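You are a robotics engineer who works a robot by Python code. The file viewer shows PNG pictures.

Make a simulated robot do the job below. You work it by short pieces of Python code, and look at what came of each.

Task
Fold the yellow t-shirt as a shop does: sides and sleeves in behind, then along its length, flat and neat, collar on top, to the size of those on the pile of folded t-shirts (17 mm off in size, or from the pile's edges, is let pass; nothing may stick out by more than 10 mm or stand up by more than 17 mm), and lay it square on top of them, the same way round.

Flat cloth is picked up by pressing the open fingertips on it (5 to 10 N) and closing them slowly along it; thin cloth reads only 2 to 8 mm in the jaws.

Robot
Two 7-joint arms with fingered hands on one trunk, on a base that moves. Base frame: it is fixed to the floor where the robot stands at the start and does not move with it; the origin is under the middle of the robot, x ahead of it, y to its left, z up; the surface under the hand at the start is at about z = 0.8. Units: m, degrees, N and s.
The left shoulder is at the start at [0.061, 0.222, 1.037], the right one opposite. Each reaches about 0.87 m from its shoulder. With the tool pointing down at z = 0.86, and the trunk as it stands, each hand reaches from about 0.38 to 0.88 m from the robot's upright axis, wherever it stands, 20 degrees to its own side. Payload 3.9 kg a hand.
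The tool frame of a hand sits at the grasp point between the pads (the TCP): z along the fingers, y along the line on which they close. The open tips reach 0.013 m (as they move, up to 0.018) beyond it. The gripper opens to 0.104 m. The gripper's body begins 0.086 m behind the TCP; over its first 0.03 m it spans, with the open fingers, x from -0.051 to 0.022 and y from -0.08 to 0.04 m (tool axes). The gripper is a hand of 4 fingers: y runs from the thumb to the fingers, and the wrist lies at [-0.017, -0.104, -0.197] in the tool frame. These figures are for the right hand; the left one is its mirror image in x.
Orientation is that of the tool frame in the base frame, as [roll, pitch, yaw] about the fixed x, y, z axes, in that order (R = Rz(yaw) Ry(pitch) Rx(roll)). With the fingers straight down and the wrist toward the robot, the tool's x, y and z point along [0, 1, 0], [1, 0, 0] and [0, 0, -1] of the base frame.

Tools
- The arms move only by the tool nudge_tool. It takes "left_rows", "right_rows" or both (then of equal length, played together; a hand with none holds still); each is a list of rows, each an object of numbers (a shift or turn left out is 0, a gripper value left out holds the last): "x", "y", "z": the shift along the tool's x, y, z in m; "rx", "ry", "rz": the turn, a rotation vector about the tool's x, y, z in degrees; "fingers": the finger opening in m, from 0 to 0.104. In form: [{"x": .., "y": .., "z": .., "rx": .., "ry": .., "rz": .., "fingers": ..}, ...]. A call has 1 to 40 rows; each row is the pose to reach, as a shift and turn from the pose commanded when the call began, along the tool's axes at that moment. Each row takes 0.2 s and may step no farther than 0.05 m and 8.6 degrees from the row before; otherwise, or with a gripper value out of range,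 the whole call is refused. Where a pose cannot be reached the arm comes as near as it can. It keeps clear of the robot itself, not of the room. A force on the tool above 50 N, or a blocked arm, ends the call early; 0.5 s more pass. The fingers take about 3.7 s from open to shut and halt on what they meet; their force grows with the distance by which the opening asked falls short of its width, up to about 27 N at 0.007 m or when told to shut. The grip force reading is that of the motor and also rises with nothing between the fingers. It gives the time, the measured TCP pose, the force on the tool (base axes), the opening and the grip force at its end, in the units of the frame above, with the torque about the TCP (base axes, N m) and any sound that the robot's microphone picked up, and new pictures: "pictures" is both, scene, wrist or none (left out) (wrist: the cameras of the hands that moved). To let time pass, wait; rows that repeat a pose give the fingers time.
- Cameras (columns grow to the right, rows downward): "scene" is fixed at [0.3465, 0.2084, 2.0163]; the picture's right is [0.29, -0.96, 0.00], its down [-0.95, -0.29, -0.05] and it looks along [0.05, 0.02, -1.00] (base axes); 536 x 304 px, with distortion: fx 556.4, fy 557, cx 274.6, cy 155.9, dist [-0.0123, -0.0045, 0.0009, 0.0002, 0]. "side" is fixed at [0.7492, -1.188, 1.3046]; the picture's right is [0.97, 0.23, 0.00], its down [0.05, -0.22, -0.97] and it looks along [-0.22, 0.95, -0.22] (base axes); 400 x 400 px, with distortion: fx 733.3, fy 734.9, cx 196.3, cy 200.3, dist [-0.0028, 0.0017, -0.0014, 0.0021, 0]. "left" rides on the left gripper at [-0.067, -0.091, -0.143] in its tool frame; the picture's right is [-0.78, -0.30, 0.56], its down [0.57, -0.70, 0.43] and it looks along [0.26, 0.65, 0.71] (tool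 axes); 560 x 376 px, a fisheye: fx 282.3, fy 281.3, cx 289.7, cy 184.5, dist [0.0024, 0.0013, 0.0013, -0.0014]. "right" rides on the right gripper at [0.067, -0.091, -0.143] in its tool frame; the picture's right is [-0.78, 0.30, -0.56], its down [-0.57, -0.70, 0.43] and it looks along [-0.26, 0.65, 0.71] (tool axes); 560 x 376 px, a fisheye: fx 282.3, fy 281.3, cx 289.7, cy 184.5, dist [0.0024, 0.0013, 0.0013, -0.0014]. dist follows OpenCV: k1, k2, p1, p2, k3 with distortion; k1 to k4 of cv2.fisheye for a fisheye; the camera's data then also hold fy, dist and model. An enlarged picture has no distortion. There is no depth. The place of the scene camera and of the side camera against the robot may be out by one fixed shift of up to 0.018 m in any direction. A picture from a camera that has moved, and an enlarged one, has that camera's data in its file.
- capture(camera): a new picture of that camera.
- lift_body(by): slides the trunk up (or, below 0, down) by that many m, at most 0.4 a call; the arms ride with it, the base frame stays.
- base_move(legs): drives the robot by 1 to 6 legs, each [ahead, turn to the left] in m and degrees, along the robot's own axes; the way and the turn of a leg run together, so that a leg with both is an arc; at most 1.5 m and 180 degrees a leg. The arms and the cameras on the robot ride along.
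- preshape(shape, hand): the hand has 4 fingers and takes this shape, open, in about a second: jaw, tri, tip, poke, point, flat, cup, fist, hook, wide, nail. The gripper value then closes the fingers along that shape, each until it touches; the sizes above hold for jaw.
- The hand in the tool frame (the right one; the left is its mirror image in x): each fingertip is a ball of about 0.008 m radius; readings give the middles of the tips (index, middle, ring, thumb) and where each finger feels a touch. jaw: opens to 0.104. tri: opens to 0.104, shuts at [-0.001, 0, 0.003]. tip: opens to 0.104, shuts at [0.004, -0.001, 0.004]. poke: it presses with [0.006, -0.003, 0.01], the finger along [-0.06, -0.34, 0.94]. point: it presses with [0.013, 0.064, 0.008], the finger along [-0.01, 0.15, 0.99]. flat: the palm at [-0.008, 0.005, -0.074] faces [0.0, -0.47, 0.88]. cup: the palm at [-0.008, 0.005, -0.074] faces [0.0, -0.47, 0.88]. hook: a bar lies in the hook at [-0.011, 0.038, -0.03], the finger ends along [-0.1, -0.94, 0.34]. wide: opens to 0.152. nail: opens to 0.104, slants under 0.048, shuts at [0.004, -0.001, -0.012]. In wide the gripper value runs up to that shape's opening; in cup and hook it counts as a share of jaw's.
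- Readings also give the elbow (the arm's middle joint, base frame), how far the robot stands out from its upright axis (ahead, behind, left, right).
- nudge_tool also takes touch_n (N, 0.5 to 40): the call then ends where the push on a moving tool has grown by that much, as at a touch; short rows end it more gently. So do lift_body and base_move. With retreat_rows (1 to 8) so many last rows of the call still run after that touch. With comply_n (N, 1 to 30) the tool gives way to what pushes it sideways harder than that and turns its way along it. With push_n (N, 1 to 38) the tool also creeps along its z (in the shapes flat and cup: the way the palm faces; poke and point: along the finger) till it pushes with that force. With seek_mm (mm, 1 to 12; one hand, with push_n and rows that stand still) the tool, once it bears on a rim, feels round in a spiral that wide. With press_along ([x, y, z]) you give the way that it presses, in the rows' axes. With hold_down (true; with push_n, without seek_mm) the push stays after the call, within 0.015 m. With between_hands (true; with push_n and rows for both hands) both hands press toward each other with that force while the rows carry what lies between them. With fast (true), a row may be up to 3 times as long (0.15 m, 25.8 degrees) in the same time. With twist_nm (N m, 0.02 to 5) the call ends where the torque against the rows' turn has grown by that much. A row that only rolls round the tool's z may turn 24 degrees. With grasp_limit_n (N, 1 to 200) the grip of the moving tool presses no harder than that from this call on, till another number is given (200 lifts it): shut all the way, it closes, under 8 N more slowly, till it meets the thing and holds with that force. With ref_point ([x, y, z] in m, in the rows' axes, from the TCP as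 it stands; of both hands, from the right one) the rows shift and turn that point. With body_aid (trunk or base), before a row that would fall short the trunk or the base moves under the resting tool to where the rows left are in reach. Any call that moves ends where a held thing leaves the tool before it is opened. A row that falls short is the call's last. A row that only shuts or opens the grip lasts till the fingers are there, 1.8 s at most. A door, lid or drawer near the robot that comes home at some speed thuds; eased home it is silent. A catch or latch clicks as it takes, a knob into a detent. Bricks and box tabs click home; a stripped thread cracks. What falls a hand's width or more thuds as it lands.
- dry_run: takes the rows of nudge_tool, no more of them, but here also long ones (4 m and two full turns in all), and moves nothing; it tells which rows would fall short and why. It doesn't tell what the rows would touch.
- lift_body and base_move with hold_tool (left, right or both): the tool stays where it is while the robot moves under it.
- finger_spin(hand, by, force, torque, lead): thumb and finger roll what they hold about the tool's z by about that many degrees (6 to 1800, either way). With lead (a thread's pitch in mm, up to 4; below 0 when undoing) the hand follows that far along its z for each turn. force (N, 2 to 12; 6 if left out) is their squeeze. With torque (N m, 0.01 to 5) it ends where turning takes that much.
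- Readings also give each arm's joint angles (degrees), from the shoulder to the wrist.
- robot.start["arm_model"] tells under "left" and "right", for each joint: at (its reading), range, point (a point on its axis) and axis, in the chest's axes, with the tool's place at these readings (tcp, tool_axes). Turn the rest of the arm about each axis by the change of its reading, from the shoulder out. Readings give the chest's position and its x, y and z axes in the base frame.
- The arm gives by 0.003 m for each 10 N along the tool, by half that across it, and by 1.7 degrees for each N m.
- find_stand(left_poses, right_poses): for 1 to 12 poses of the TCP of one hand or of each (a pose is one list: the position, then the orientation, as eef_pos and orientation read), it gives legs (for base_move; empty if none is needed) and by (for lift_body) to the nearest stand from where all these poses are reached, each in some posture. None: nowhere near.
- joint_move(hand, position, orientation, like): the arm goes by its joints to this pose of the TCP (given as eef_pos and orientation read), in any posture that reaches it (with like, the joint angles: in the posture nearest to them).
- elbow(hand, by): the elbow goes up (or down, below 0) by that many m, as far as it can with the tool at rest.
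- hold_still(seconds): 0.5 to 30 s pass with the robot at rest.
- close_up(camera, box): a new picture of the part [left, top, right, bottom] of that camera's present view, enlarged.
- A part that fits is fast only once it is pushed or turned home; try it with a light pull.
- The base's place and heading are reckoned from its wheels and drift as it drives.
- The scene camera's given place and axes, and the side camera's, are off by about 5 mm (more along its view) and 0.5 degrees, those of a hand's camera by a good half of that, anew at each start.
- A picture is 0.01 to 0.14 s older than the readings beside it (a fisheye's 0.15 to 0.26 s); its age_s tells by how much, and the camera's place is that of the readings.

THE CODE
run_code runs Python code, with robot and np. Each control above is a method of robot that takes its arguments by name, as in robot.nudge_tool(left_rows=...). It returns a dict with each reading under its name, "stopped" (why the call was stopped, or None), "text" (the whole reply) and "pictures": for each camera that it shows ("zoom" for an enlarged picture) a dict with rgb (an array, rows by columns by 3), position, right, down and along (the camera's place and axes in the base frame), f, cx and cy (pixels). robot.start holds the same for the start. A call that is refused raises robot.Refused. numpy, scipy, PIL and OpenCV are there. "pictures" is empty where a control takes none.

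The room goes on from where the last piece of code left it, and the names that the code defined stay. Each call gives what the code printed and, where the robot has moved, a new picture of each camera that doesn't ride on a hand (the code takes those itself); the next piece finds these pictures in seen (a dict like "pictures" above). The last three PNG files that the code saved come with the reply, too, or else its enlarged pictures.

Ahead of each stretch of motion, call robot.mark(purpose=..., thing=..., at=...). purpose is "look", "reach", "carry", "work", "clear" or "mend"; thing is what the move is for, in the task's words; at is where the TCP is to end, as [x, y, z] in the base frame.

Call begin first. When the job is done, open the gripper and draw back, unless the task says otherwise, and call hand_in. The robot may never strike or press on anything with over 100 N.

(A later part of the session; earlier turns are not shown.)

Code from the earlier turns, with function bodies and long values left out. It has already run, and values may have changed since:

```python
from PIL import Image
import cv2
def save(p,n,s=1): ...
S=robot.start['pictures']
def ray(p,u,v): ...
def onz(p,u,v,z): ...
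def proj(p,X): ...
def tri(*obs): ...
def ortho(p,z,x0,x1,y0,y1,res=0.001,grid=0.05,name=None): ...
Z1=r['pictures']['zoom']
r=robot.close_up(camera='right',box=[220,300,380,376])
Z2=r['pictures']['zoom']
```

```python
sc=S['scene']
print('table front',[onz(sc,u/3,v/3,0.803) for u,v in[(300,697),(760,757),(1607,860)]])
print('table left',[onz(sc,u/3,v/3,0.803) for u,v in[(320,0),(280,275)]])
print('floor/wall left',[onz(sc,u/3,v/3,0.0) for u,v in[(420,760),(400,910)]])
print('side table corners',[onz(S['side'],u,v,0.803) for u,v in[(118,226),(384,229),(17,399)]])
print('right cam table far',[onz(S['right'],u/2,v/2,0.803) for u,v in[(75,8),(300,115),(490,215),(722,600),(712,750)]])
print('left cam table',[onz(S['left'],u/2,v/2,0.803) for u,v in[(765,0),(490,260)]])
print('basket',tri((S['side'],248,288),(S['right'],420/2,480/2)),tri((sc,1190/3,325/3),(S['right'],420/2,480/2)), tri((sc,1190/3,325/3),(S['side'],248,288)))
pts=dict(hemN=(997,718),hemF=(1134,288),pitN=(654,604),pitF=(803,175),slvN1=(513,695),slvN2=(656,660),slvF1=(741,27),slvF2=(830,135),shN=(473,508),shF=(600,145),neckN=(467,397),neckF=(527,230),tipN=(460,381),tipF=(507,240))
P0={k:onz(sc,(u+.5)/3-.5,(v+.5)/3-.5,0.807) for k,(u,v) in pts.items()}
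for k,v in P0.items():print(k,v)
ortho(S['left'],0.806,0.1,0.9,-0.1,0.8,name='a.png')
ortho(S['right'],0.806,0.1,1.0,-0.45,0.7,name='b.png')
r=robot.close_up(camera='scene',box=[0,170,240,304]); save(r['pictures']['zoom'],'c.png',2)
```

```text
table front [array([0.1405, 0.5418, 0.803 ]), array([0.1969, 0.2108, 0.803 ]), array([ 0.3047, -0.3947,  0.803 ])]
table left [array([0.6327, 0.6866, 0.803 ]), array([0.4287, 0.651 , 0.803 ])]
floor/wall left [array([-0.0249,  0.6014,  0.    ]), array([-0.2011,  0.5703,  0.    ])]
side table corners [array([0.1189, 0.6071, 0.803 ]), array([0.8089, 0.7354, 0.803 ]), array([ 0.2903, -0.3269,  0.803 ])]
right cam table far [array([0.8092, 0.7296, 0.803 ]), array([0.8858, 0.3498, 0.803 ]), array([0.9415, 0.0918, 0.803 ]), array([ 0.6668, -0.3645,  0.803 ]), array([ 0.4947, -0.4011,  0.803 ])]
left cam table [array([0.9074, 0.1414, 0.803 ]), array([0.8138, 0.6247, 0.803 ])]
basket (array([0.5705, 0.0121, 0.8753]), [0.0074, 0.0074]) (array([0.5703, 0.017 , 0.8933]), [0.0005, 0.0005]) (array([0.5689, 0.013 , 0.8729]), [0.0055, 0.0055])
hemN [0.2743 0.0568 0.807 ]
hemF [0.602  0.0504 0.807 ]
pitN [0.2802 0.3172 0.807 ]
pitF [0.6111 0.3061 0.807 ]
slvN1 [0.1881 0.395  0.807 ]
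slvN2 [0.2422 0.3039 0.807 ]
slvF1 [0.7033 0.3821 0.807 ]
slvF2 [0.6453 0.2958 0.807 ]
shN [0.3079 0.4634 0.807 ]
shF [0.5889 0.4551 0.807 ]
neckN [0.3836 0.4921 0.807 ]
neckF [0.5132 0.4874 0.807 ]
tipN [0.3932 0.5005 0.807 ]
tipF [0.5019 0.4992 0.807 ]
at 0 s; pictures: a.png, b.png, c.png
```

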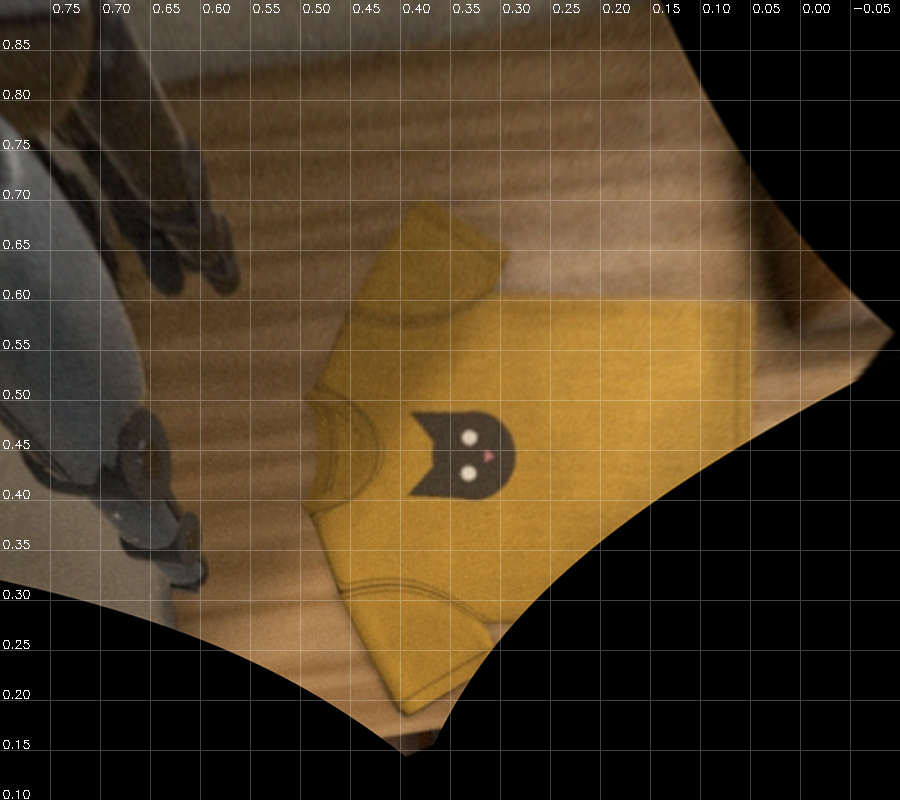

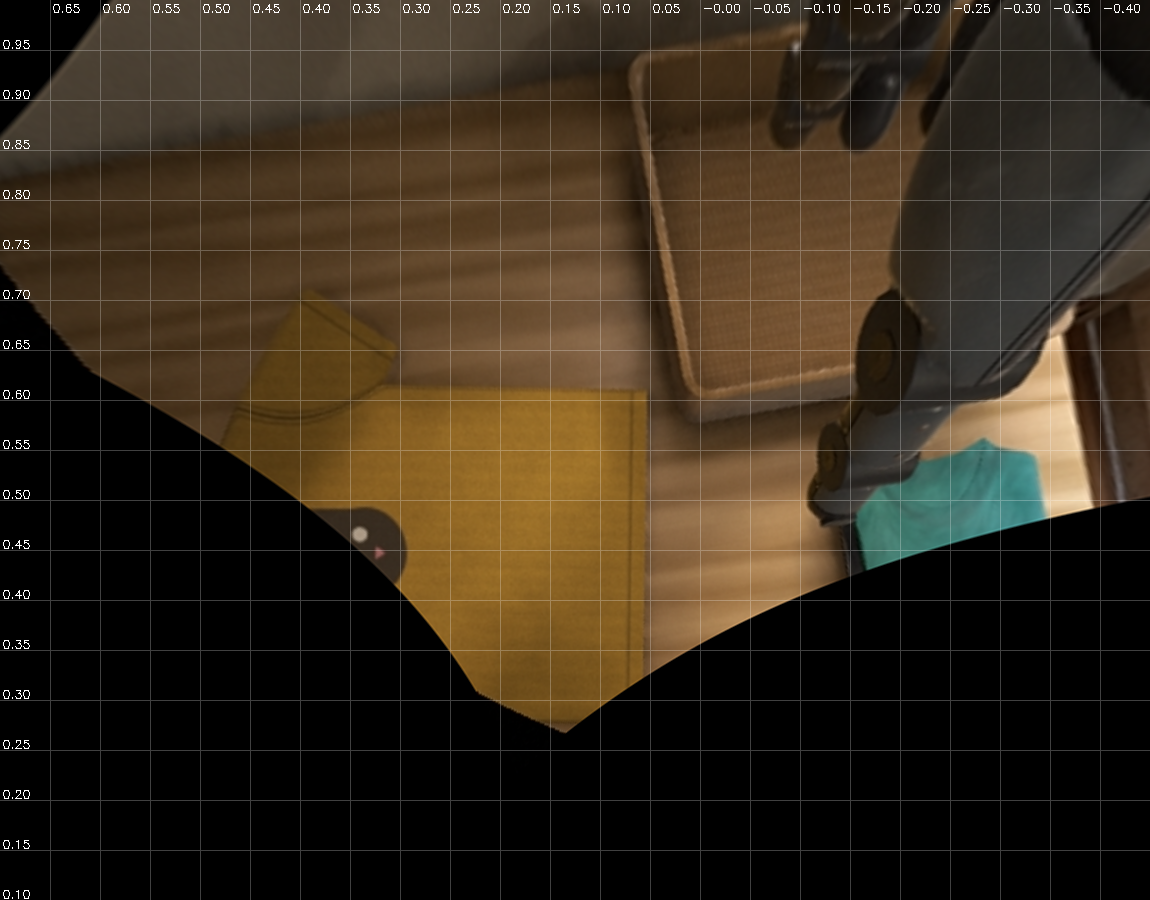

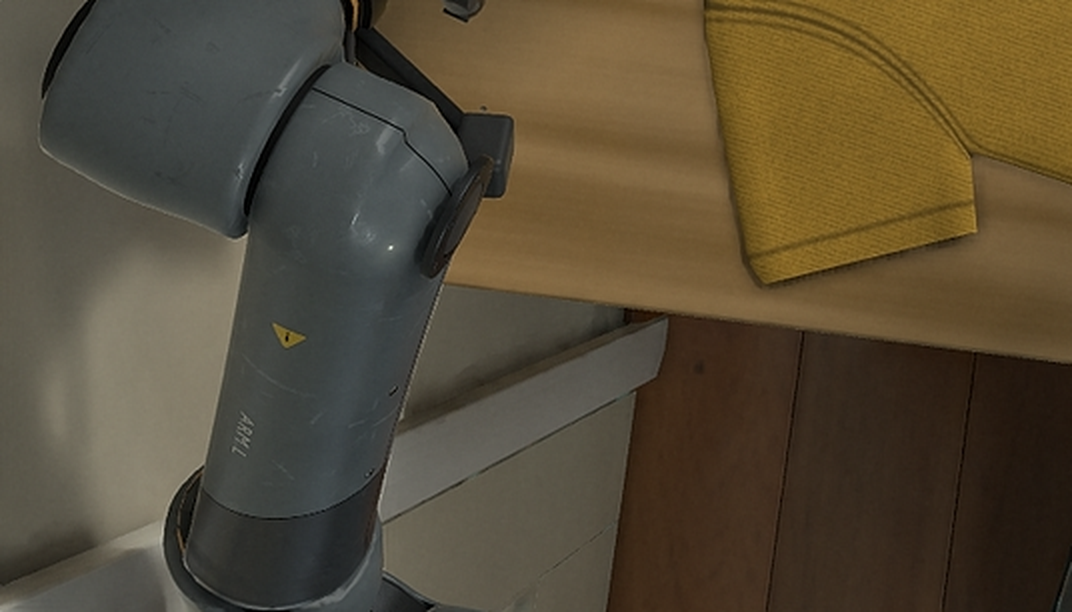

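```python
from scipy.spatial.transform import Rotation as Rot, Slerp
from scipy.optimize import least_squares
AM=robot.start['arm_model']
def rv(a,t):
    K=np.array([[0,-a[2],a[1]],[a[2],0,-a[0]],[-a[1],a[0],0]]); return np.eye(3)+np.sin(t)*K+(1-np.cos(t))*K@K
MOD={h:dict(at=np.array(AM[h]['at']),rg=np.array(AM[h]['range']),pt=np.array(AM[h]['point']),ax=np.array([np.array(a)/np.linalg.norm(a) for a in AM[h]['axis']]),tcp=np.array(AM[h]['tcp']),R=np.array(AM[h]['tool_axes']).T) for h in('left','right')}
def fk(h,q):
    m=MOD[h];R=np.eye(3);t=np.zeros(3);P=[];A=[]
    for i in range(7):
        P.append(R@m['pt'][i]+t);A.append(R@m['ax'][i])
        Ri=rv(m['ax'][i],np.radians(q[i]-m['at'][i])); t=t+R@(m['pt'][i]-Ri@m['pt'][i]); R=R@Ri
    return R@m['tcp']+t,R@m['R'],np.array(P),np.array(A)
R0=np.array([[0,1,0],[1,0,0],[0,0,-1.]]).T
def Rz(a): return rv(np.array([0,0,1.]),np.radians(a))
def ori(yaw=0,tilt=0,lean=0):
    # yaw: fingers' side turned left; tilt>0: tool z points to the fingers' side; lean>0: tool z points to the left
    return Rz(yaw)@rv(np.array([1.,0,0]),np.radians(lean))@rv(np.array([0,1.,0]),np.radians(-tilt))@R0
def ik(h,p,R,q0,stand=(0,0,0,1.035),it=80,w=0.3):
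    m=MOD[h]; Rb=Rz(stand[2]); p=Rb.T@(np.array(p)-np.array([stand[0],stand[1],stand[3]])); R=Rb.T@R
    q=np.array(q0,float); lo,hi=m['rg'][:,0],m['rg'][:,1]; mid=(lo+hi)/2; hw=(hi-lo)/2
    for k in range(it):
        pp,RR,P,A=fk(h,q); e=np.r_[p-pp,0.3*Rot.from_matrix(R@RR.T).as_rotvec()]
        J=np.vstack([np.cross(A,pp-P).T,0.3*A.T]); Ji=J.T@np.linalg.inv(J@J.T+1e-4*np.eye(6))
        g=-((q-mid)/hw)**5*w*(k<it-12)
        dq=Ji@e+(np.eye(7)-Ji@J)@g; n=np.abs(dq).max()
        if n>0.25:dq*=0.25/n
        q=np.clip(q+np.degrees(dq),lo,hi)
    pp,RR,P,A=fk(h,q); e=np.linalg.norm(np.r_[p-pp,0.3*Rot.from_matrix(R@RR.T).as_rotvec()])
    Pw=P@Rb.T+np.array([stand[0],stand[1],stand[3]])
    return q,e,np.minimum(q-lo,hi-q).min(),Pw
def chain(h,L,stand,q=None):
    q=MOD[h]['at'] if q is None else q
    for p,o in L:
        q,e,mg,P=ik(h,p,ori(*o),q,stand)
        print(h[0],p,o,'err %.3f margin %3.0f'%(e,mg),np.round(q).astype(int),'elb',np.round(P[3],2))
    return q
print(ori(0,30)[:,2],ori(0,0,20)[:,2])
for zc in(1.035,1.2,1.33):
    print('chest',zc)
    chain('left',[((.537,.44,.805),(0,0)),((.6,.46,1.0),(0,10)),((.7,.5,1.17),(15,25)),((.55,.44,1.0),(15,25)),((.40,.39,.82),(15,30))],(0,0,0,zc))
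    chain('right',[((.529,.082,.805),(0,0)),((.62,.1,1.0),(10,10)),((.78,.15,1.17),(15,25)),((.65,.1,1.0),(15,25)),((.49,.05,.82),(15,30))],(0,0,0,zc))
```

```text
[ 0.5    0.    -0.866] [ 0.      0.342  -0.9397]
chest 1.035
l (0.537, 0.44, 0.805) (0, 0) err 0.000 margin  28 [ -7  87  -1 116  66 -51  31] elb [0.08 0.51 1.02]
l (0.6, 0.46, 1.0) (0, 10) err 0.000 margin  40 [ 21  96  -5 104  83 -58  23] elb [0.13 0.51 1.08]
l (0.7, 0.5, 1.17) (15, 25) err 0.000 margin  51 [ 74  82 -40  78  64 -64  29] elb [0.23 0.47 1.11]
l (0.55, 0.44, 1.0) (15, 25) err 0.000 margin  12 [ 61 127 -68 132  45 -34  79] elb [0.03 0.48 1.17]
l (0.4, 0.39, 0.82) (15, 30) err 0.016 margin   0 [  48  135 -106  144  -48  -42  146] elb [-0.    0.46  1.19]
r (0.529, 0.082, 0.805) (0, 0) err 0.000 margin  49 [ 107   33  -98   93 -110   65  -88] elb [ 0.37 -0.24  1.15]
r (0.62, 0.1, 1.0) (10, 10) err 0.000 margin  52 [ 115   38  -88   77 -100   63 -119] elb [ 0.34 -0.25  1.2 ]
r (0.78, 0.15, 1.17) (15, 25) err 0.096 margin   0 [ 118   -1 -114    2  -48   52 -172] elb [ 0.33 -0.07  1.14]
r (0.65, 0.1, 1.0) (15, 25) err 0.000 margin  47 [ 117   41  -93   85 -117   50 -107] elb [ 0.34 -0.26  1.21]
r (0.49, 0.05, 0.82) (15, 30) err 0.000 margin  14 [ 123   31 -114  125 -150   70  -47] elb [ 0.33 -0.21  1.22]
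chest 1.2
l (0.537, 0.44, 0.805) (0, 0) err 0.000 margin  41 [ -3  63 -16 103  44 -45  25] elb [0.09 0.48 1.06]
l (0.6, 0.46, 1.0) (0, 10) err 0.000 margin  37 [  5  80  -6 107  61 -48  26] elb [0.11 0.51 1.15]
l (0.7, 0.5, 1.17) (15, 25) err 0.000 margin  52 [ 38  80 -22  92  49 -53  41] elb [0.19 0.49 1.19]
l (0.55, 0.44, 1.0) (15, 25) err 0.000 margin  20 [-18  69   4 124  16 -47  61] elb [0.04 0.49 1.1 ]
l (0.4, 0.39, 0.82) (15, 30) err 0.000 margin  22 [-44  25  -2 121 -38 -17  65] elb [-0.12  0.32  1.  ]
r (0.529, 0.082, 0.805) (0, 0) err 0.000 margin  39 [  93   19 -107   82 -125   56  -77] elb [ 0.38 -0.19  1.22]
r (0.62, 0.1, 1.0) (10, 10) err 0.000 margin  48 [ 107   31  -99   81 -115   53 -101] elb [ 0.37 -0.23  1.31]
r (0.78, 0.15, 1.17) (15, 25) err 0.000 margin  30 [ 109   14  -90   32  -99   40 -141] elb [ 0.36 -0.15  1.3 ]
r (0.65, 0.1, 1.0) (15, 25) err 0.000 margin  25 [ 107   31 -103   87 -139   48  -82] elb [ 0.37 -0.23  1.31]
r (0.49, 0.05, 0.82) (15, 30) err 0.000 margin   8 [ 113   -1 -133  106 -156   74  -22] elb [ 0.34 -0.08  1.28]
chest 1.33
l (0.537, 0.44, 0.805) (0, 0) err 0.000 margin  62 [  1  45 -19  82  37 -36  13] elb [0.1  0.42 1.12]
l (0.6, 0.46, 1.0) (0, 10) err 0.000 margin  46 [  3  60  -9  98  46 -44  19] elb [0.11 0.47 1.18]
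l (0.7, 0.5, 1.17) (15, 25) err 0.000 margin  54 [ 22  60 -10  90  30 -48  37] elb [0.19 0.46 1.21]
l (0.55, 0.44, 1.0) (15, 25) err 0.000 margin  33 [-15  44  -4 111  -1 -38  49] elb [0.03 0.42 1.12]
l (0.4, 0.39, 0.82) (15, 30) err 0.000 margin  23 [-34   0   6  96 -34   3  40] elb [-0.07  0.22  1.07]
r (0.529, 0.082, 0.805) (0, 0) err 0.000 margin  29 [  78    6 -113   60 -134   49  -75] elb [ 0.36 -0.16  1.25]
r (0.62, 0.1, 1.0) (10, 10) err 0.000 margin  36 [  97   21 -106   74 -128   47  -89] elb [ 0.38 -0.2   1.38]
r (0.78, 0.15, 1.17) (15, 25) err 0.000 margin  33 [ 101   10  -99   35 -109   31 -125] elb [ 0.37 -0.14  1.38]
r (0.65, 0.1, 1.0) (15, 25) err 0.000 margin  11 [  99   18 -114   78 -153   46  -64] elb [ 0.38 -0.18  1.38]
r (0.49, 0.05, 0.82) (15, 30) err 0.001 margin   0 [  89  -11 -143   82 -164   73  -22] elb [ 0.34 -0.08  1.28]
at 0 s; pictures: none, as the robot has not moved
```

```python
import time
SEED={'left':[[0,45,-20,85,35,-35,15],[40,30,-60,80,30,-40,60],[70,50,-60,80,70,-50,60]],'right':[[0,45,-20,85,-35,35,-15],[40,30,-60,80,-30,40,-60],[70,50,-60,80,-70,50,-60]]}
SPH=np.array([[-0.012,0.025,-0.02,0.038],[-0.014,0.02,-0.07,0.045],[-0.014,-0.03,-0.11,0.05],[0,-0.04,-0.03,0.02],[-0.017,-0.07,-0.153,0.05],[-0.017,-0.104,-0.197,0.065],[0.067,-0.091,-0.143,0.027]])
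def sph(h,p,R):
    c=SPH[:,:3].copy()
    if h=='left':c[:,0]*=-1
    return np.array(p)+c@R.T
def gap(pl,Rl,pr,Rr):
    a=sph('left',pl,Rl);b=sph('right',pr,Rr)
    return (np.linalg.norm(a[:,None]-b[None],axis=2)-SPH[:,3][:,None]-SPH[:,3][None]).min()
def best(h,p,R,stand):
    out=[ik(h,p,R,s,stand,it=40) for s in SEED[h][:2]]
    out.sort(key=lambda r:(r[1]>0.003,-r[2] if r[1]<=0.003 else r[1])); return out[0]
def ev(name,pl,ol,pr,orr,stand):
    a=best('left',pl,ori(*ol),stand); b=best('right',pr,ori(*orr),stand)
    f=lambda r:('m%3.0f'%r[2] if r[1]<=0.003 else 'E%3.0f'%(r[1]*1000))
    return '%s L%s R%s g%3.0f'%(name,f(a),f(b),1000*gap(pl,ori(*ol),pr,ori(*orr)))
def frame(C,al):
    n=Rz(al)@[1,0,0];a=Rz(al)@[0,1,0]
    return lambda dn,da,z:np.array([C[0],C[1],z])+dn*n+da*a
t=time.time()
for al,C in((0,(.52,.27)),(25,(.52,.25)),(45,(.52,.25))):
    F=frame(C,al)
    for st in((0,0,0,1.25),(0,0,15,1.25),(0,0,30,1.25)):
        print('al',al,st)
        print('  ',ev('p1',(.537,.44,.805),(0,0),(.529,.082,.805),(0,0),st),'|',ev('top',F(.2,.19,1.15),(al,25),F(.2,-.19,1.15),(al,25),st),'|',ev('lay',F(-.088,.19,.82),(al,25),F(-.088,-.19,.82),(al,25),st),'|',ev('p2',F(.245,.1,.805),(al,0),F(.16,-.19,.805),(al,0),st))
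        print('  ',ev('p3',F(.06,-.21,.81),(al-60,0),F(-.06,-.21,.81),(al+60,0),st),'|',ev('l3',F(.06,.2,.82),(al-60,0),F(-.06,.2,.82),(al+60,0),st),'|',ev('p4',F(.06,0,.81),(al-60,0),F(-.06,0,.81),(al+60,0),st))
print(time.time()-t)
```

```text
al 0 (0, 0, 0, 1.25)
   p1 Lm 48 Rm 35 g170 | top Lm 55 Rm 31 g192 | lay Lm 31 RE218 g192 | p2 LE 11 Rm 22 g124
   p3 Lm 54 Rm 39 g  9 | l3 Lm 46 RE245 g  9 | p4 Lm 58 Rm 21 g  9
al 0 (0, 0, 15, 1.25)
   p1 Lm 59 Rm 29 g170 | top Lm 69 Rm 31 g192 | lay Lm 47 RE219 g192 | p2 LE 79 Rm 42 g124
   p3 Lm 45 Rm 29 g  9 | l3 LE 17 RE 82 g  9 | p4 Lm 60 Rm 39 g  9
al 0 (0, 0, 30, 1.25)
   p1 Lm 59 Rm 32 g170 | top Lm 47 Rm 30 g192 | lay Lm 53 Rm 11 g192 | p2 LE125 Rm 33 g124
   p3 Lm 16 Rm 20 g  9 | l3 LE 64 Rm 20 g  9 | p4 Lm 21 Rm 45 g  9
al 25 (0, 0, 0, 1.25)
   p1 Lm 48 Rm 35 g170 | top Lm 35 Rm 33 g192 | lay Lm 27 Rm 36 g192 | p2 Lm 53 RE 58 g124
   p3 Lm 60 Rm 34 g  9 | l3 Lm 50 RE 60 g  9 | p4 Lm 48 Rm 32 g  9
al 25 (0, 0, 15, 1.25)
   p1 Lm 59 Rm 29 g170 | top Lm 47 Rm 55 g192 | lay Lm 30 Rm 37 g192 | p2 LE 14 Rm 23 g124
   p3 Lm 34 Rm 34 g  9 | l3 Lm 59 Rm 18 g  9 | p4 Lm 60 Rm 52 g  9
al 25 (0, 0, 30, 1.25)
   p1 Lm 59 Rm 32 g170 | top Lm 60 Rm 50 g192 | lay Lm 36 Rm 31 g192 | p2 LE 86 Rm 50 g124
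   p3 LE 52 Rm 40 g  9 | l3 Lm 64 Rm 39 g  9 | p4 Lm 44 Rm 40 g  9
al 45 (0, 0, 0, 1.25)
   p1 Lm 48 Rm 35 g170 | top Lm 21 RE 64 g192 | lay Lm 23 Rm 53 g192 | p2 Lm 60 RE153 g124
   p3 Lm 57 RE165 g  9 | l3 Lm 35 Rm  8 g  9 | p4 Lm 43 Rm 25 g  9
al 45 (0, 0, 15, 1.25)
   p1 Lm 59 Rm 29 g170 | top Lm 29 Rm 49 g192 | lay Lm 30 Rm 49 g192 | p2 Lm 50 RE 83 g124
   p3 Lm 26 Rm 39 g  9 | l3 Lm 36 Rm 30 g  9 | p4 Lm 56 Rm 27 g  9
al 45 (0, 0, 30, 1.25)
   p1 Lm 59 Rm 32 g170 | top Lm 38 Rm 67 g192 | lay Lm 36 Rm 39 g192 | p2 LE 19 RE  5 g124
   p3 LE 87 Rm 59 g  9 | l3 Lm 47 Rm 49 g  9 | p4 Lm 49 Rm 25 g  9
2.3074703216552734
at 0 s; pictures: none, as the robot has not moved
```

```python
ST=dict(robot.start)
H=('left','right')
def upd(r,show=True):
    for k,v in r.items():
        if k not in('pictures','text'): ST[k]=v
    if show:
        print('t',r.get('time_s'),'stopped:',r.get('stopped'),'| base',ST['robot x, y, heading'],'chest z',ST['chest position'][2],'out',ST['stands out'])
        for h in H: print(' ',h[0],ST[h+'_eef_pos'],ST[h+'_orientation'],'F',ST[h+'_force'],'w',ST[h+'_width'],'g',ST[h+'_grasp_force'],'\n     q',ST[h+'_joint angles'],'elb',ST[h+'_elbow'])
        for k in r:
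            if k not in robot.start: print('  ',k,r[k])
    return r
def pose(h): return np.array(ST[h+'_eef_pos']),Rot.from_euler('xyz',ST[h+'_orientation'],degrees=True).as_matrix()
def stand(): b=ST['robot x, y, heading']; return (b[0],b[1],b[2],ST['chest position'][2])
def row(h,p,R,w=None):
    p0,Rr=pose(h); d=Rr.T@(np.array(p)-p0); a=Rot.from_matrix(Rr.T@R).as_rotvec(degrees=True)
    o=dict(x=float(d[0]),y=float(d[1]),z=float(d[2]),rx=float(a[0]),ry=float(a[1]),rz=float(a[2]))
    if w is not None:o['fingers']=float(w)
    return o
from scipy.interpolate import PchipInterpolator
def plan(W,step=0.03,rstep=6,n=None,ease=0.6):
    # W: {hand:[(p,R),...]} same number of way points; gives {hand:[(p,R)...]} on a smooth common clock
    W={h:[pose(h)]+[(np.array(p,float),R) for p,R in w] for h,w in W.items()}
    m=len(next(iter(W.values()))); T=[0]
    for i in range(1,m):
        T.append(T[-1]+max(1e-3,max(max(np.linalg.norm(w[i][0]-w[i-1][0])/step,np.degrees(Rot.from_matrix(w[i-1][1].T@w[i][1]).magnitude())/rstep) for w in W.values())))
    T=np.array(T); n=n or int(max(2,np.ceil(T[-1]*1.2)))
    s=np.arange(1,n+1)/n; s=s-ease*np.sin(2*np.pi*s)/(2*np.pi)*0.8; tt=np.clip(s*T[-1],0,T[-1])
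    out={}
    for h,w in W.items():
        P=PchipInterpolator(T,np.array([a for a,b in w]))(tt); RR=Slerp(T,Rot.from_matrix([b for a,b in w]))(tt).as_matrix()
        out[h]=list(zip(P,RR))
    return out
def rows_of(PL,w=None):
    kw={}
    for h,L in PL.items():
        ww=w.get(h) if isinstance(w,dict) else w
        kw[h+'_rows']=[row(h,p,R,(ww[i] if isinstance(ww,(list,np.ndarray)) else ww)) for i,(p,R) in enumerate(L)]
    return kw
def dry(PL):
    r=robot.dry_run(**rows_of(PL)); print(r['text'])
    if len(PL)==2: print('gap',min(gap(*a,*b) for a,b in zip(PL['left'],PL['right'])))
def run(PL,w=None,show=True,**kw): return upd(robot.nudge_tool(**rows_of(PL,w),**kw),show)
def cap(c): return robot.capture(camera=c)['pictures'][c]
def zoom(c,box): return robot.close_up(camera=c,box=[int(b) for b in box])['pictures']['zoom']
robot.mark(purpose='reach',thing='yellow t-shirt',at=[0.529,0.082,0.805])
r=upd(robot.lift_body(by=0.17,hold_tool='both'))
```

```text
t 2.8 stopped: the arm was blocked (left forearm on something outside, left, 1.02 m up); the commanded pose is now the measured one | base [-0.0004, -0.0001, -0.1] chest z 1.1128 out [0.58, 0.24, 0.57, 0.41]
  l [0.3568, 0.5105, 1.0162] [-179.7, 0.6, 90.0] F [0.2, 0.0, -0.2] w 0.1038 g 0.0 
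     q [-27.0, 57.3, 59.4, 130.5, 80.9, -93.1, 6.7] elb [-0.019, 0.4749, 0.9949]
  r [0.5044, 0.0078, 1.1079] [179.8, -0.1, 90.3] F [0.0, 0.0, -0.3] w 0.1036 g 0.1 
     q [97.2, 51.7, -56.9, 101.4, -105.5, 95.9, -112.1] elb [0.3391, -0.3389, 1.2229]
   the left forearm leant on something, up to 55 N 
   hardest press of base, trunk or arm so far 52 N
   stops so far 1
at 3 s; hardest press of base, trunk or arm so far: 52 N; pictures: scene, side
```

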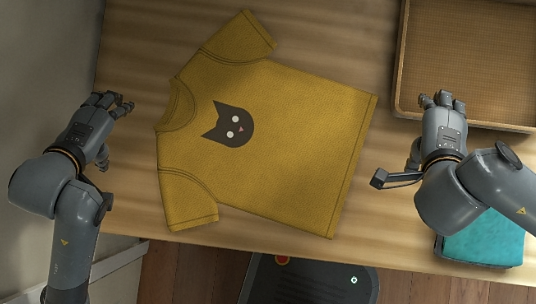

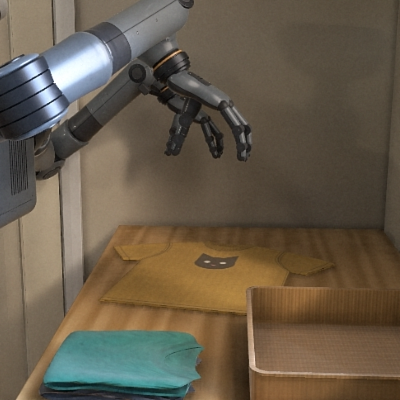

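```python
print(r['text'])
a=zoom('side',[0,100,140,240]); save(a,'a.png',2.5)
b=zoom('scene',[0,190,160,304]); save(b,'b.png',2)
save(S['side'],'c.png',2.5)
print(proj(S['side'],[[-0.02,0.54,1.02],[0.03,0.56,1.02],[-0.08,0.53,1.02]]),proj(sc,[[-0.02,0.54,1.02],[0.03,0.56,1.02]]))
```

```text
time_s: 2.8
left_eef_pos: [0.3568, 0.5105, 1.0162]
left_orientation: [-179.7, 0.6, 90.0]
left_force: [0.2, 0.0, -0.2]
left_ft_torque: [-0.01, 0.0, 0.02]
left_width: 0.1038
left_grasp_force: 0.0
left_shape: jaw
left_fingertips: [[-0.0121, 0.059, 0.0026], [0.0111, 0.0603, 0.0044], [0.0353, 0.0603, -0.0008], [-0.0001, -0.0598, 0.0013]]
left_joint angles: [-27.0, 57.3, 59.4, 130.5, 80.9, -93.1, 6.7]
left_elbow: [-0.019, 0.4749, 0.9949]
right_eef_pos: [0.5044, 0.0078, 1.1079]
right_orientation: [179.8, -0.1, 90.3]
right_force: [0.0, 0.0, -0.3]
right_ft_torque: [0.01, -0.01, 0.02]
right_width: 0.1036
right_grasp_force: 0.1
right_shape: jaw
right_fingertips: [[0.0124, 0.0586, 0.0034], [-0.0112, 0.06, 0.0044], [-0.0347, 0.0598, -0.0002], [0.0008, -0.06, 0.0011]]
right_joint angles: [97.2, 51.7, -56.9, 101.4, -105.5, 95.9, -112.1]
right_elbow: [0.3391, -0.3389, 1.2229]
the left forearm leant on something, up to 55 N
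trunk travel left (down, up): [-0.566, 0.374]
robot x, y, heading: [-0.0004, -0.0001, -0.1]
stands out: [0.58, 0.24, 0.57, 0.41]
chest position: [0.0007, 0.0015, 1.1128]
chest axes: [[1.0, -0.0003, -0.0004], [0.0003, 1.0, -0.0017], [0.0004, 0.0017, 1.0]]
hardest press of base, trunk or arm so far: 52 N
stops so far: 1
stopped: the arm was blocked (left forearm on something outside, left, 1.02 m up); the commanded pose is now the measured one
[[ 55.8362 147.1175]
 [ 77.1253 146.6338]
 [ 32.4668 146.887 ]] [[ 34.8481 330.0753]
 [ 32.9384 299.3611]]
at 3 s; hardest press of base, trunk or arm so far: 52 N; pictures: a.png, b.png, c.png
```

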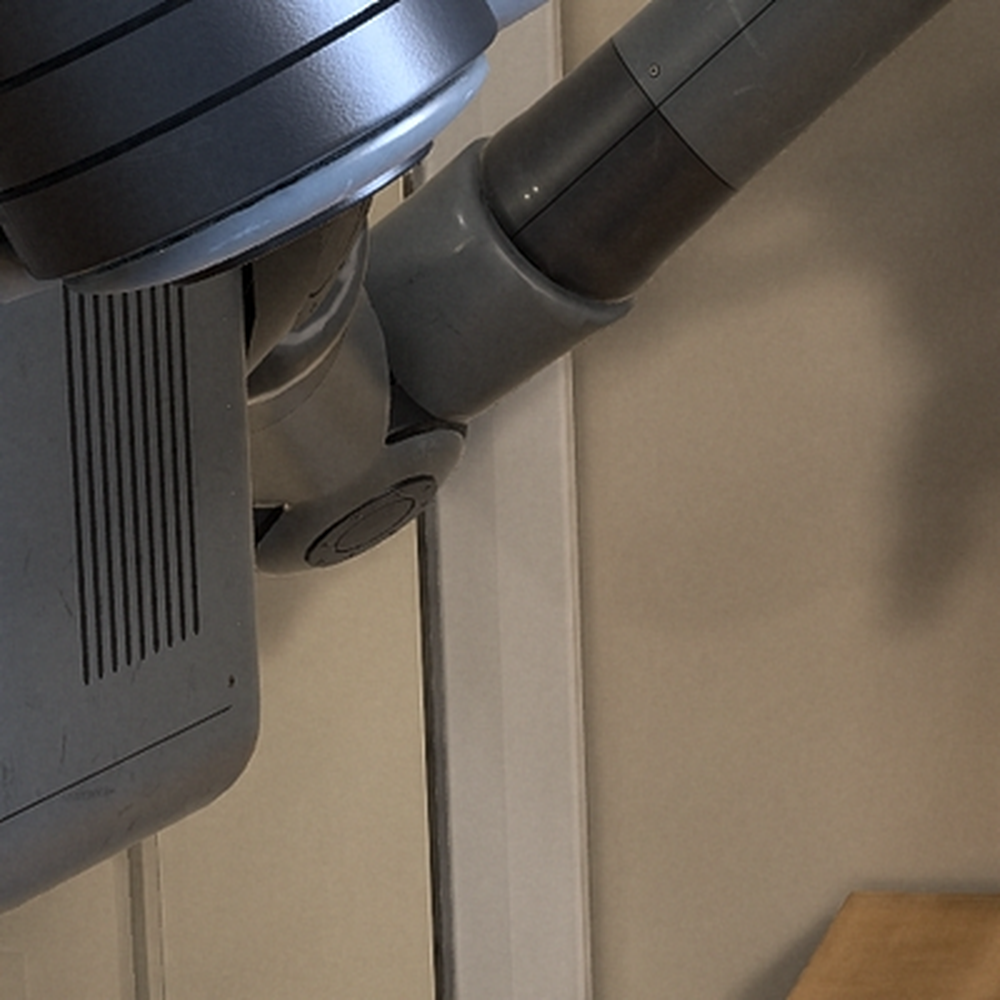

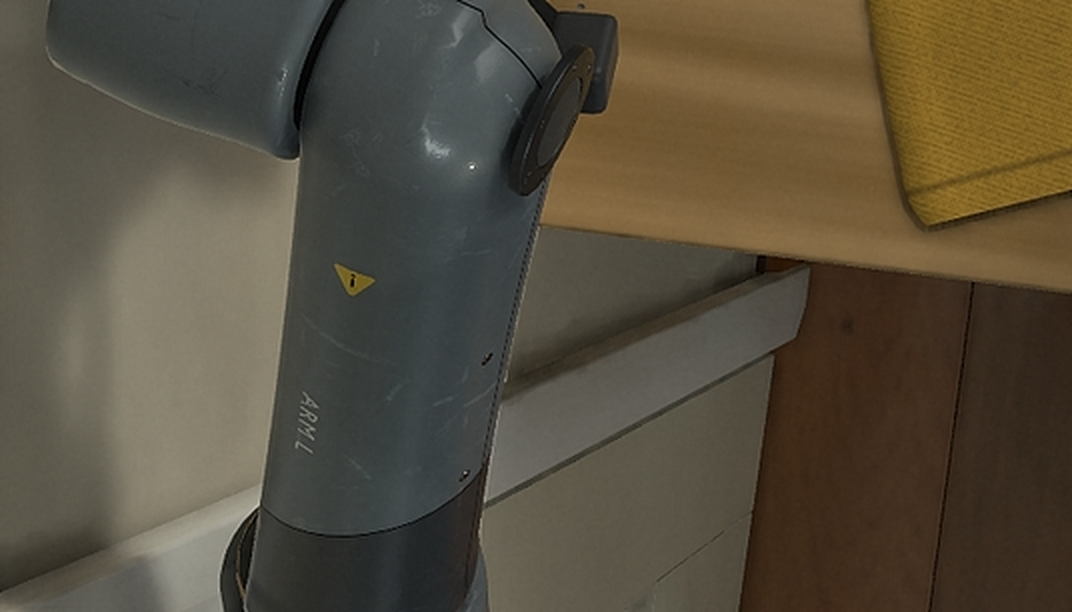

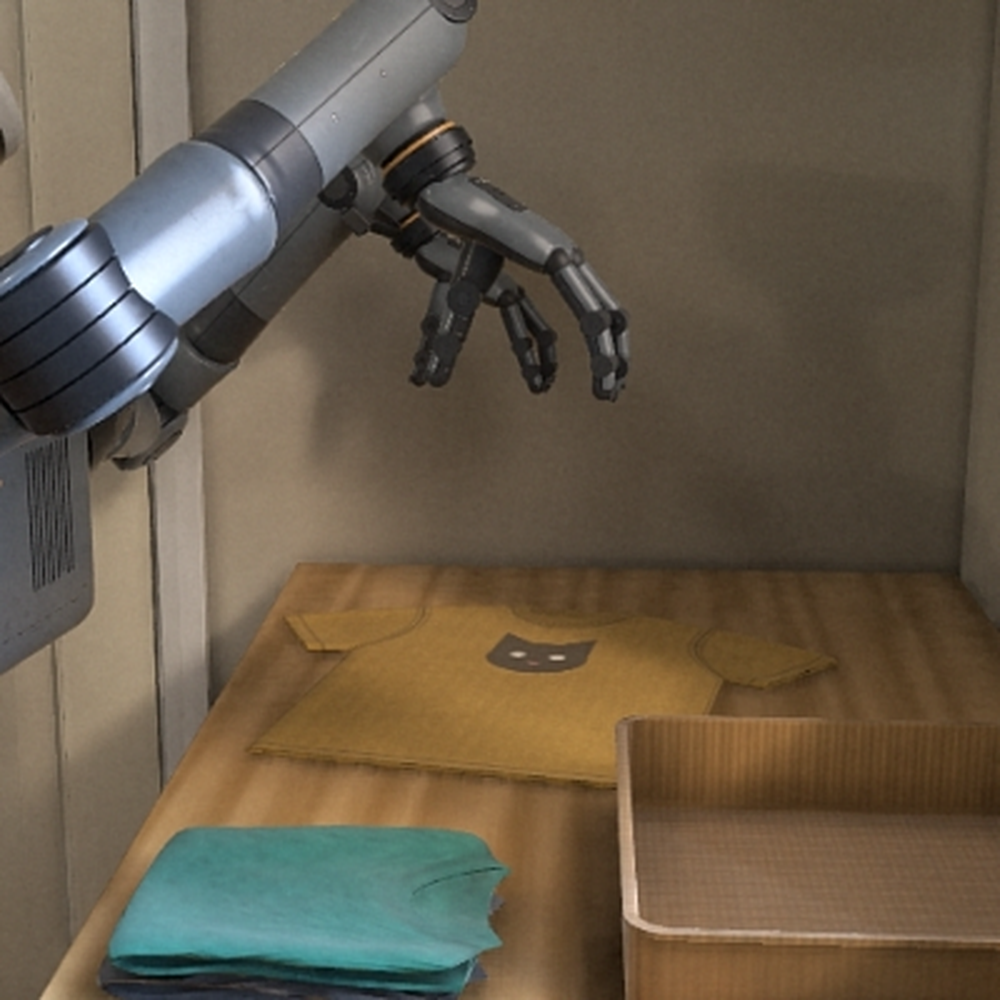

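```python
def swivel(h,q,deg):
    q=np.array(q,float); p,R,_,_=fk(h,q); out=[]
    sg=None
    for k in range(deg):
        pp,RR,P,A=fk(h,q); J=np.vstack([np.cross(A,pp-P).T,0.3*A.T]); nv=np.linalg.svd(J)[2][-1]
        if sg is None:
            if fk(h,q+nv)[2][3][2]>P[3][2]: nv=-nv
        elif nv@sg<0: nv=-nv
        sg=nv; q=q+3*nv
        e=np.r_[p-fk(h,q)[0],0.3*Rot.from_matrix(R@fk(h,q)[1].T).as_rotvec()]; q=q+np.degrees(np.linalg.pinv(J)@e)
        out.append((q.copy(),fk(h,q)[2][3]+[0,0,stand()[3]]))
    return out
for q,e in swivel('left',ST['left_joint angles'],36)[::3]: print(np.round(q),e,'v',round(-e[0]*0.174+e[1]*0.985,3))
```

```text
[-25.  56.  59. 131.  80. -95.   6.] [-0.0128  0.4734  0.9882] v 0.469
[ -19.   53.   57.  131.   77. -100.    6.] [0.007  0.4678 0.9683] v 0.46
[ -13.   50.   56.  131.   74. -105.    4.] [0.0287 0.4606 0.9502] v 0.449
[  -8.   47.   55.  131.   70. -110.    3.] [0.0519 0.4518 0.9345] v 0.436
[  -2.   44.   54.  131.   66. -114.    1.] [0.0763 0.4416 0.9215] v 0.422
[   3.   41.   53.  131.   62. -119.   -1.] [0.1014 0.4303 0.9115] v 0.406
[   8.   38.   53.  130.   58. -123.   -4.] [0.1264 0.4181 0.9045] v 0.39
[  13.   35.   53.  130.   53. -127.   -7.] [0.151  0.4054 0.9005] v 0.373
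[  17.   32.   53.  130.   47. -131.  -11.] [0.1745 0.3925 0.8994] v 0.356
[  22.   30.   54.  129.   42. -134.  -15.] [0.1966 0.3798 0.9008] v 0.34
[  26.   28.   54.  128.   36. -136.  -19.] [0.217  0.3676 0.9043] v 0.324
[  30.   26.   55.  128.   30. -138.  -23.] [0.2357 0.3559 0.9095] v 0.31
at 3 s; hardest press of base, trunk or arm so far: 52 N; pictures: none, as the robot has not moved
```

```python
def vv(e): return -e[0]*0.174+e[1]*0.985
PLp=np.array([0.537,0.44,0.85]); PRp=np.array([0.529,0.082,0.85])
q,e,mg,P=ik('left',PLp,ori(-1.3),[-7,87,-1,116,66,-51,31],stand())
sw=swivel('left',q,50)
for q,e in sw[::4]: print(np.round(q),e,'v',round(vv(e),3))
q,e,mg,P=ik('right',PRp,ori(-1.3),ST['right_joint angles'],stand())
swr=swivel('right',q,70)
for q,e in swr[::5]: print(np.round(q),e)
print(robot.dry_run(**rows_of(plan({'left':[(PLp,ori(-1.3))],'right':[(PRp,ori(-1.3))]})))['text'])
```

```text
[ -6.  85.  -6. 114.  63. -48.  30.] [0.086  0.5115 1.0833] v 0.489
[ -6.  77.  -2. 114.  60. -54.  26.] [0.0834 0.5055 1.0467] v 0.483
[ -4.  69.   2. 114.  57. -61.  22.] [0.0841 0.4944 1.0103] v 0.472
[ -3.  61.   5. 113.  53. -67.  18.] [0.0884 0.4786 0.9759] v 0.456
[ -1.  54.   8. 113.  49. -73.  13.] [0.0962 0.4583 0.9444] v 0.435
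[  2.  46.  11. 113.  45. -78.   9.] [0.1071 0.4345 0.9169] v 0.409
[  4.  39.  14. 112.  40. -83.   4.] [0.1208 0.4077 0.894 ] v 0.381
[  7.  31.  17. 112.  35. -87.  -1.] [0.1369 0.379  0.8764] v 0.35
[ 11.  25.  21. 111.  29. -91.  -7.] [0.1548 0.3493 0.8643] v 0.317
[ 15.  18.  24. 110.  24. -94. -13.] [0.1738 0.3195 0.8578] v 0.285
[ 19.  12.  29. 109.  18. -96. -18.] [0.1935 0.2905 0.8566] v 0.253
[ 23.   7.  33. 109.  12. -98. -24.] [0.2133 0.263  0.8604] v 0.222
[ 28.   2.  38. 108.   6. -99. -30.] [0.2327 0.2375 0.8685] v 0.193
[ 103.   30.  -98.   92. -114.   65.  -85.] [ 0.372  -0.2307  1.2055]
[  95.   31.  -90.   92. -120.   71.  -89.] [ 0.377  -0.2477  1.1711]
[  87.   31.  -81.   93. -126.   77.  -93.] [ 0.3779 -0.2602  1.1347]
[  79.   30.  -73.   94. -133.   82.  -97.] [ 0.3747 -0.2679  1.0971]
[  72.   28.  -65.   95. -140.   87. -103.] [ 0.3674 -0.2708  1.0593]
[  64.   25.  -57.   96. -147.   91. -108.] [ 0.3562 -0.2686  1.0221]
[  57.   22.  -50.   97. -154.   95. -114.] [ 0.3411 -0.2613  0.9866]
[  51.   17.  -44.   98. -162.   98. -121.] [ 0.3226 -0.249   0.9538]
[  44.   11.  -38.   99. -170.   99. -128.] [ 0.3008 -0.2318  0.9249]
[  38.    5.  -33.  100. -179.  100. -136.] [ 0.2765 -0.2102  0.9008]
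[  33.   -1.  -28.  102. -187.  100. -143.] [ 0.2499 -0.1844  0.8825]
[  28.   -9.  -24.  103. -196.   98. -151.] [ 0.222  -0.1551  0.8709]
[  22.  -16.  -21.  104. -204.   96. -158.] [ 0.1934 -0.1231  0.867 ]
[  17.  -24.  -18.  105. -212.   92. -165.] [ 0.1653 -0.0895  0.8714]
every row is in reach
left fingertips at the last pose, as now bent (base frame): [[0.595, 0.426, 0.848], [0.597, 0.449, 0.847], [0.597, 0.472, 0.851], [0.477, 0.44, 0.85]]
right fingertips at the last pose, as now bent (base frame): [[0.589, 0.091, 0.848], [0.589, 0.068, 0.847], [0.588, 0.044, 0.851], [0.469, 0.082, 0.85]]
at 3 s; hardest press of base, trunk or arm so far: 52 N; pictures: scene, side
```

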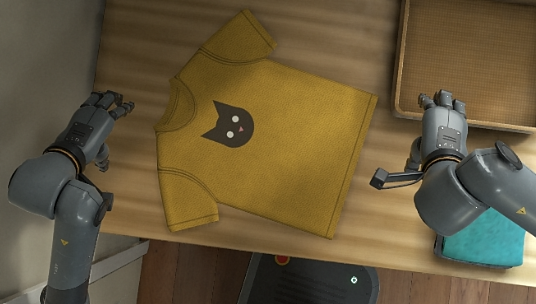

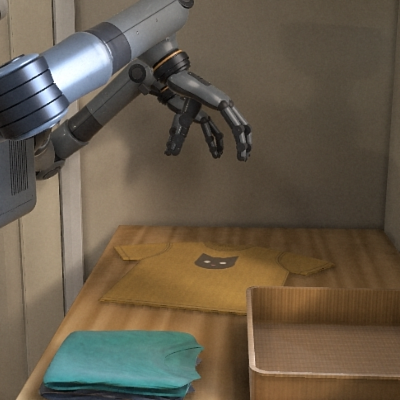

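```python
robot.mark(purpose='mend',thing='left elbow, clear of the door',at=[float(x) for x in ST['left_eef_pos']])
r=upd(robot.elbow(hand='left',by=-0.06))
a=zoom('side',[0,100,140,240]); save(a,'a.png',2.5)
```

```text
t 3.8 stopped: None | base [-0.0004, -0.0001, -0.1] chest z 1.1128 out [0.58, 0.24, 0.57, 0.41]
  l [0.357, 0.509, 1.0169] [-179.8, 0.4, 90.1] F [0.2, -0.4, -0.1] w 0.1038 g 0.0 
     q [-7.3, 46.8, 54.5, 130.9, 69.5, -110.0, 2.7] elb [0.0539, 0.4501, 0.9329]
  r [0.5047, 0.0062, 1.1082] [179.8, -0.1, 90.2] F [0.1, -0.3, -0.1] w 0.1036 g 0.0 
     q [97.2, 51.7, -56.8, 101.4, -105.5, 95.9, -112.2] elb [0.3391, -0.3389, 1.2229]
   hardest press of base, trunk or arm so far 52 N
   stops so far 1
at 4 s; hardest press of base, trunk or arm so far: 52 N; pictures: scene, side, a.png
```

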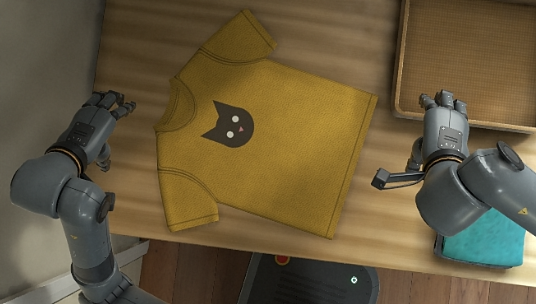

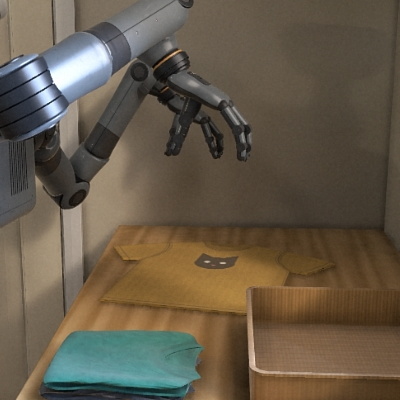

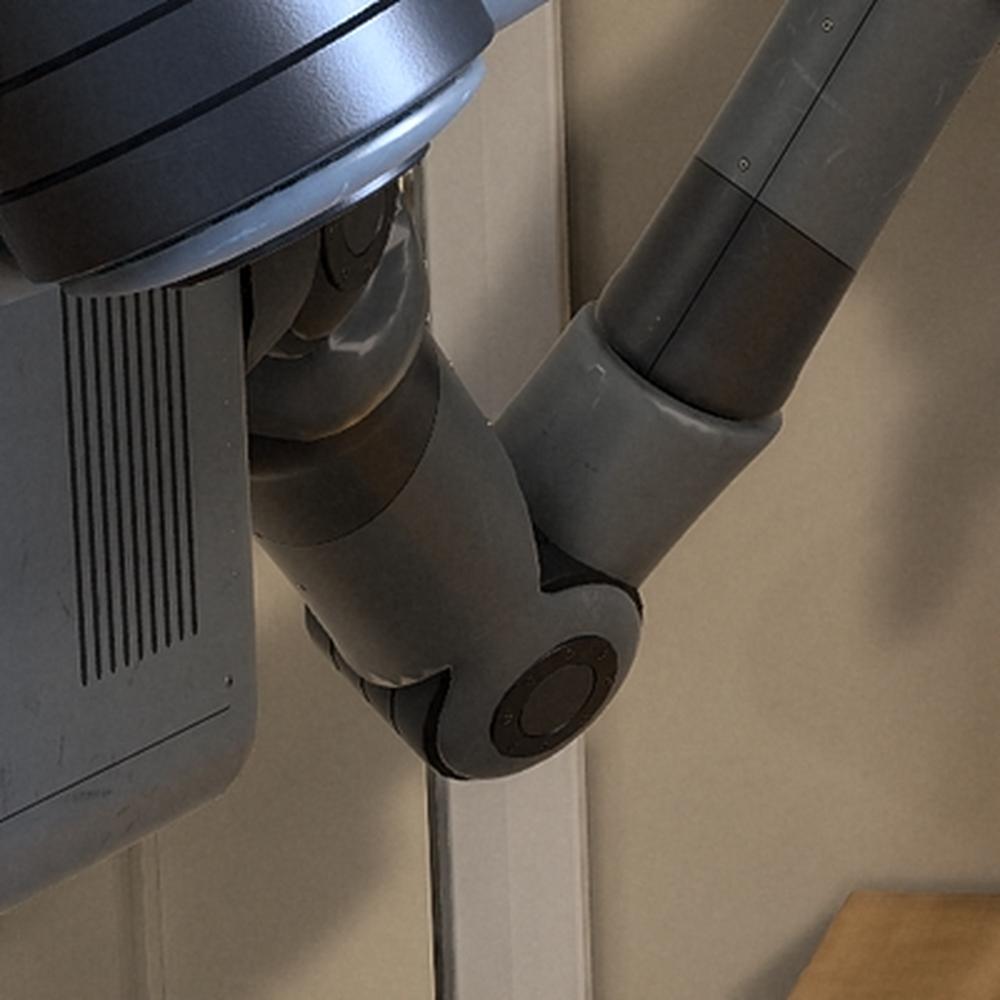

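```python
robot.mark(purpose='reach',thing='yellow t-shirt, far fold line at shoulder and hem',at=[0.529,0.082,0.805])
PL=plan({'left':[((0.46,0.465,0.97),ori(-0.5)),((0.537,0.44,0.86),ori(-1.3))],'right':[((0.518,0.05,0.99),ori(-0.5)),((0.529,0.082,0.86),ori(-1.3))]})
print(len(PL['left']))
r=run(PL,w=0.046,pictures='wrist')
save(r['pictures']['left'],'a.png',2);save(r['pictures']['right'],'b.png',2)
W1=r['pictures']
```

```text
11
t 6.6 stopped: None | base [-0.0004, -0.0001, -0.1] chest z 1.1122 out [0.6, 0.24, 0.53, 0.33]
  l [0.5359, 0.4394, 0.8604] [-179.7, 0.2, 88.5] F [0.4, -0.3, 0.1] w 0.0455 g 0.1 
     q [0.1, 53.7, 8.7, 113.6, 50.1, -74.7, 13.0] elb [0.0999, 0.4591, 0.9448]
  r [0.529, 0.0816, 0.8603] [-179.9, 0.0, 88.7] F [-0.2, -0.1, -0.2] w 0.0455 g 0.1 
     q [84.0, 31.7, -76.4, 94.1, -128.4, 80.4, -95.5] elb [0.377, -0.2672, 1.1208]
   left joints allow a turn about the tool's z of [190.0, -80.0]
   right joints allow a turn about the tool's z of [120.0, -50.0]
   hardest press of base, trunk or arm so far 52 N
   stops so far 1
at 7 s; hardest press of base, trunk or arm so far: 52 N; pictures: scene, side, a.png, b.png
```

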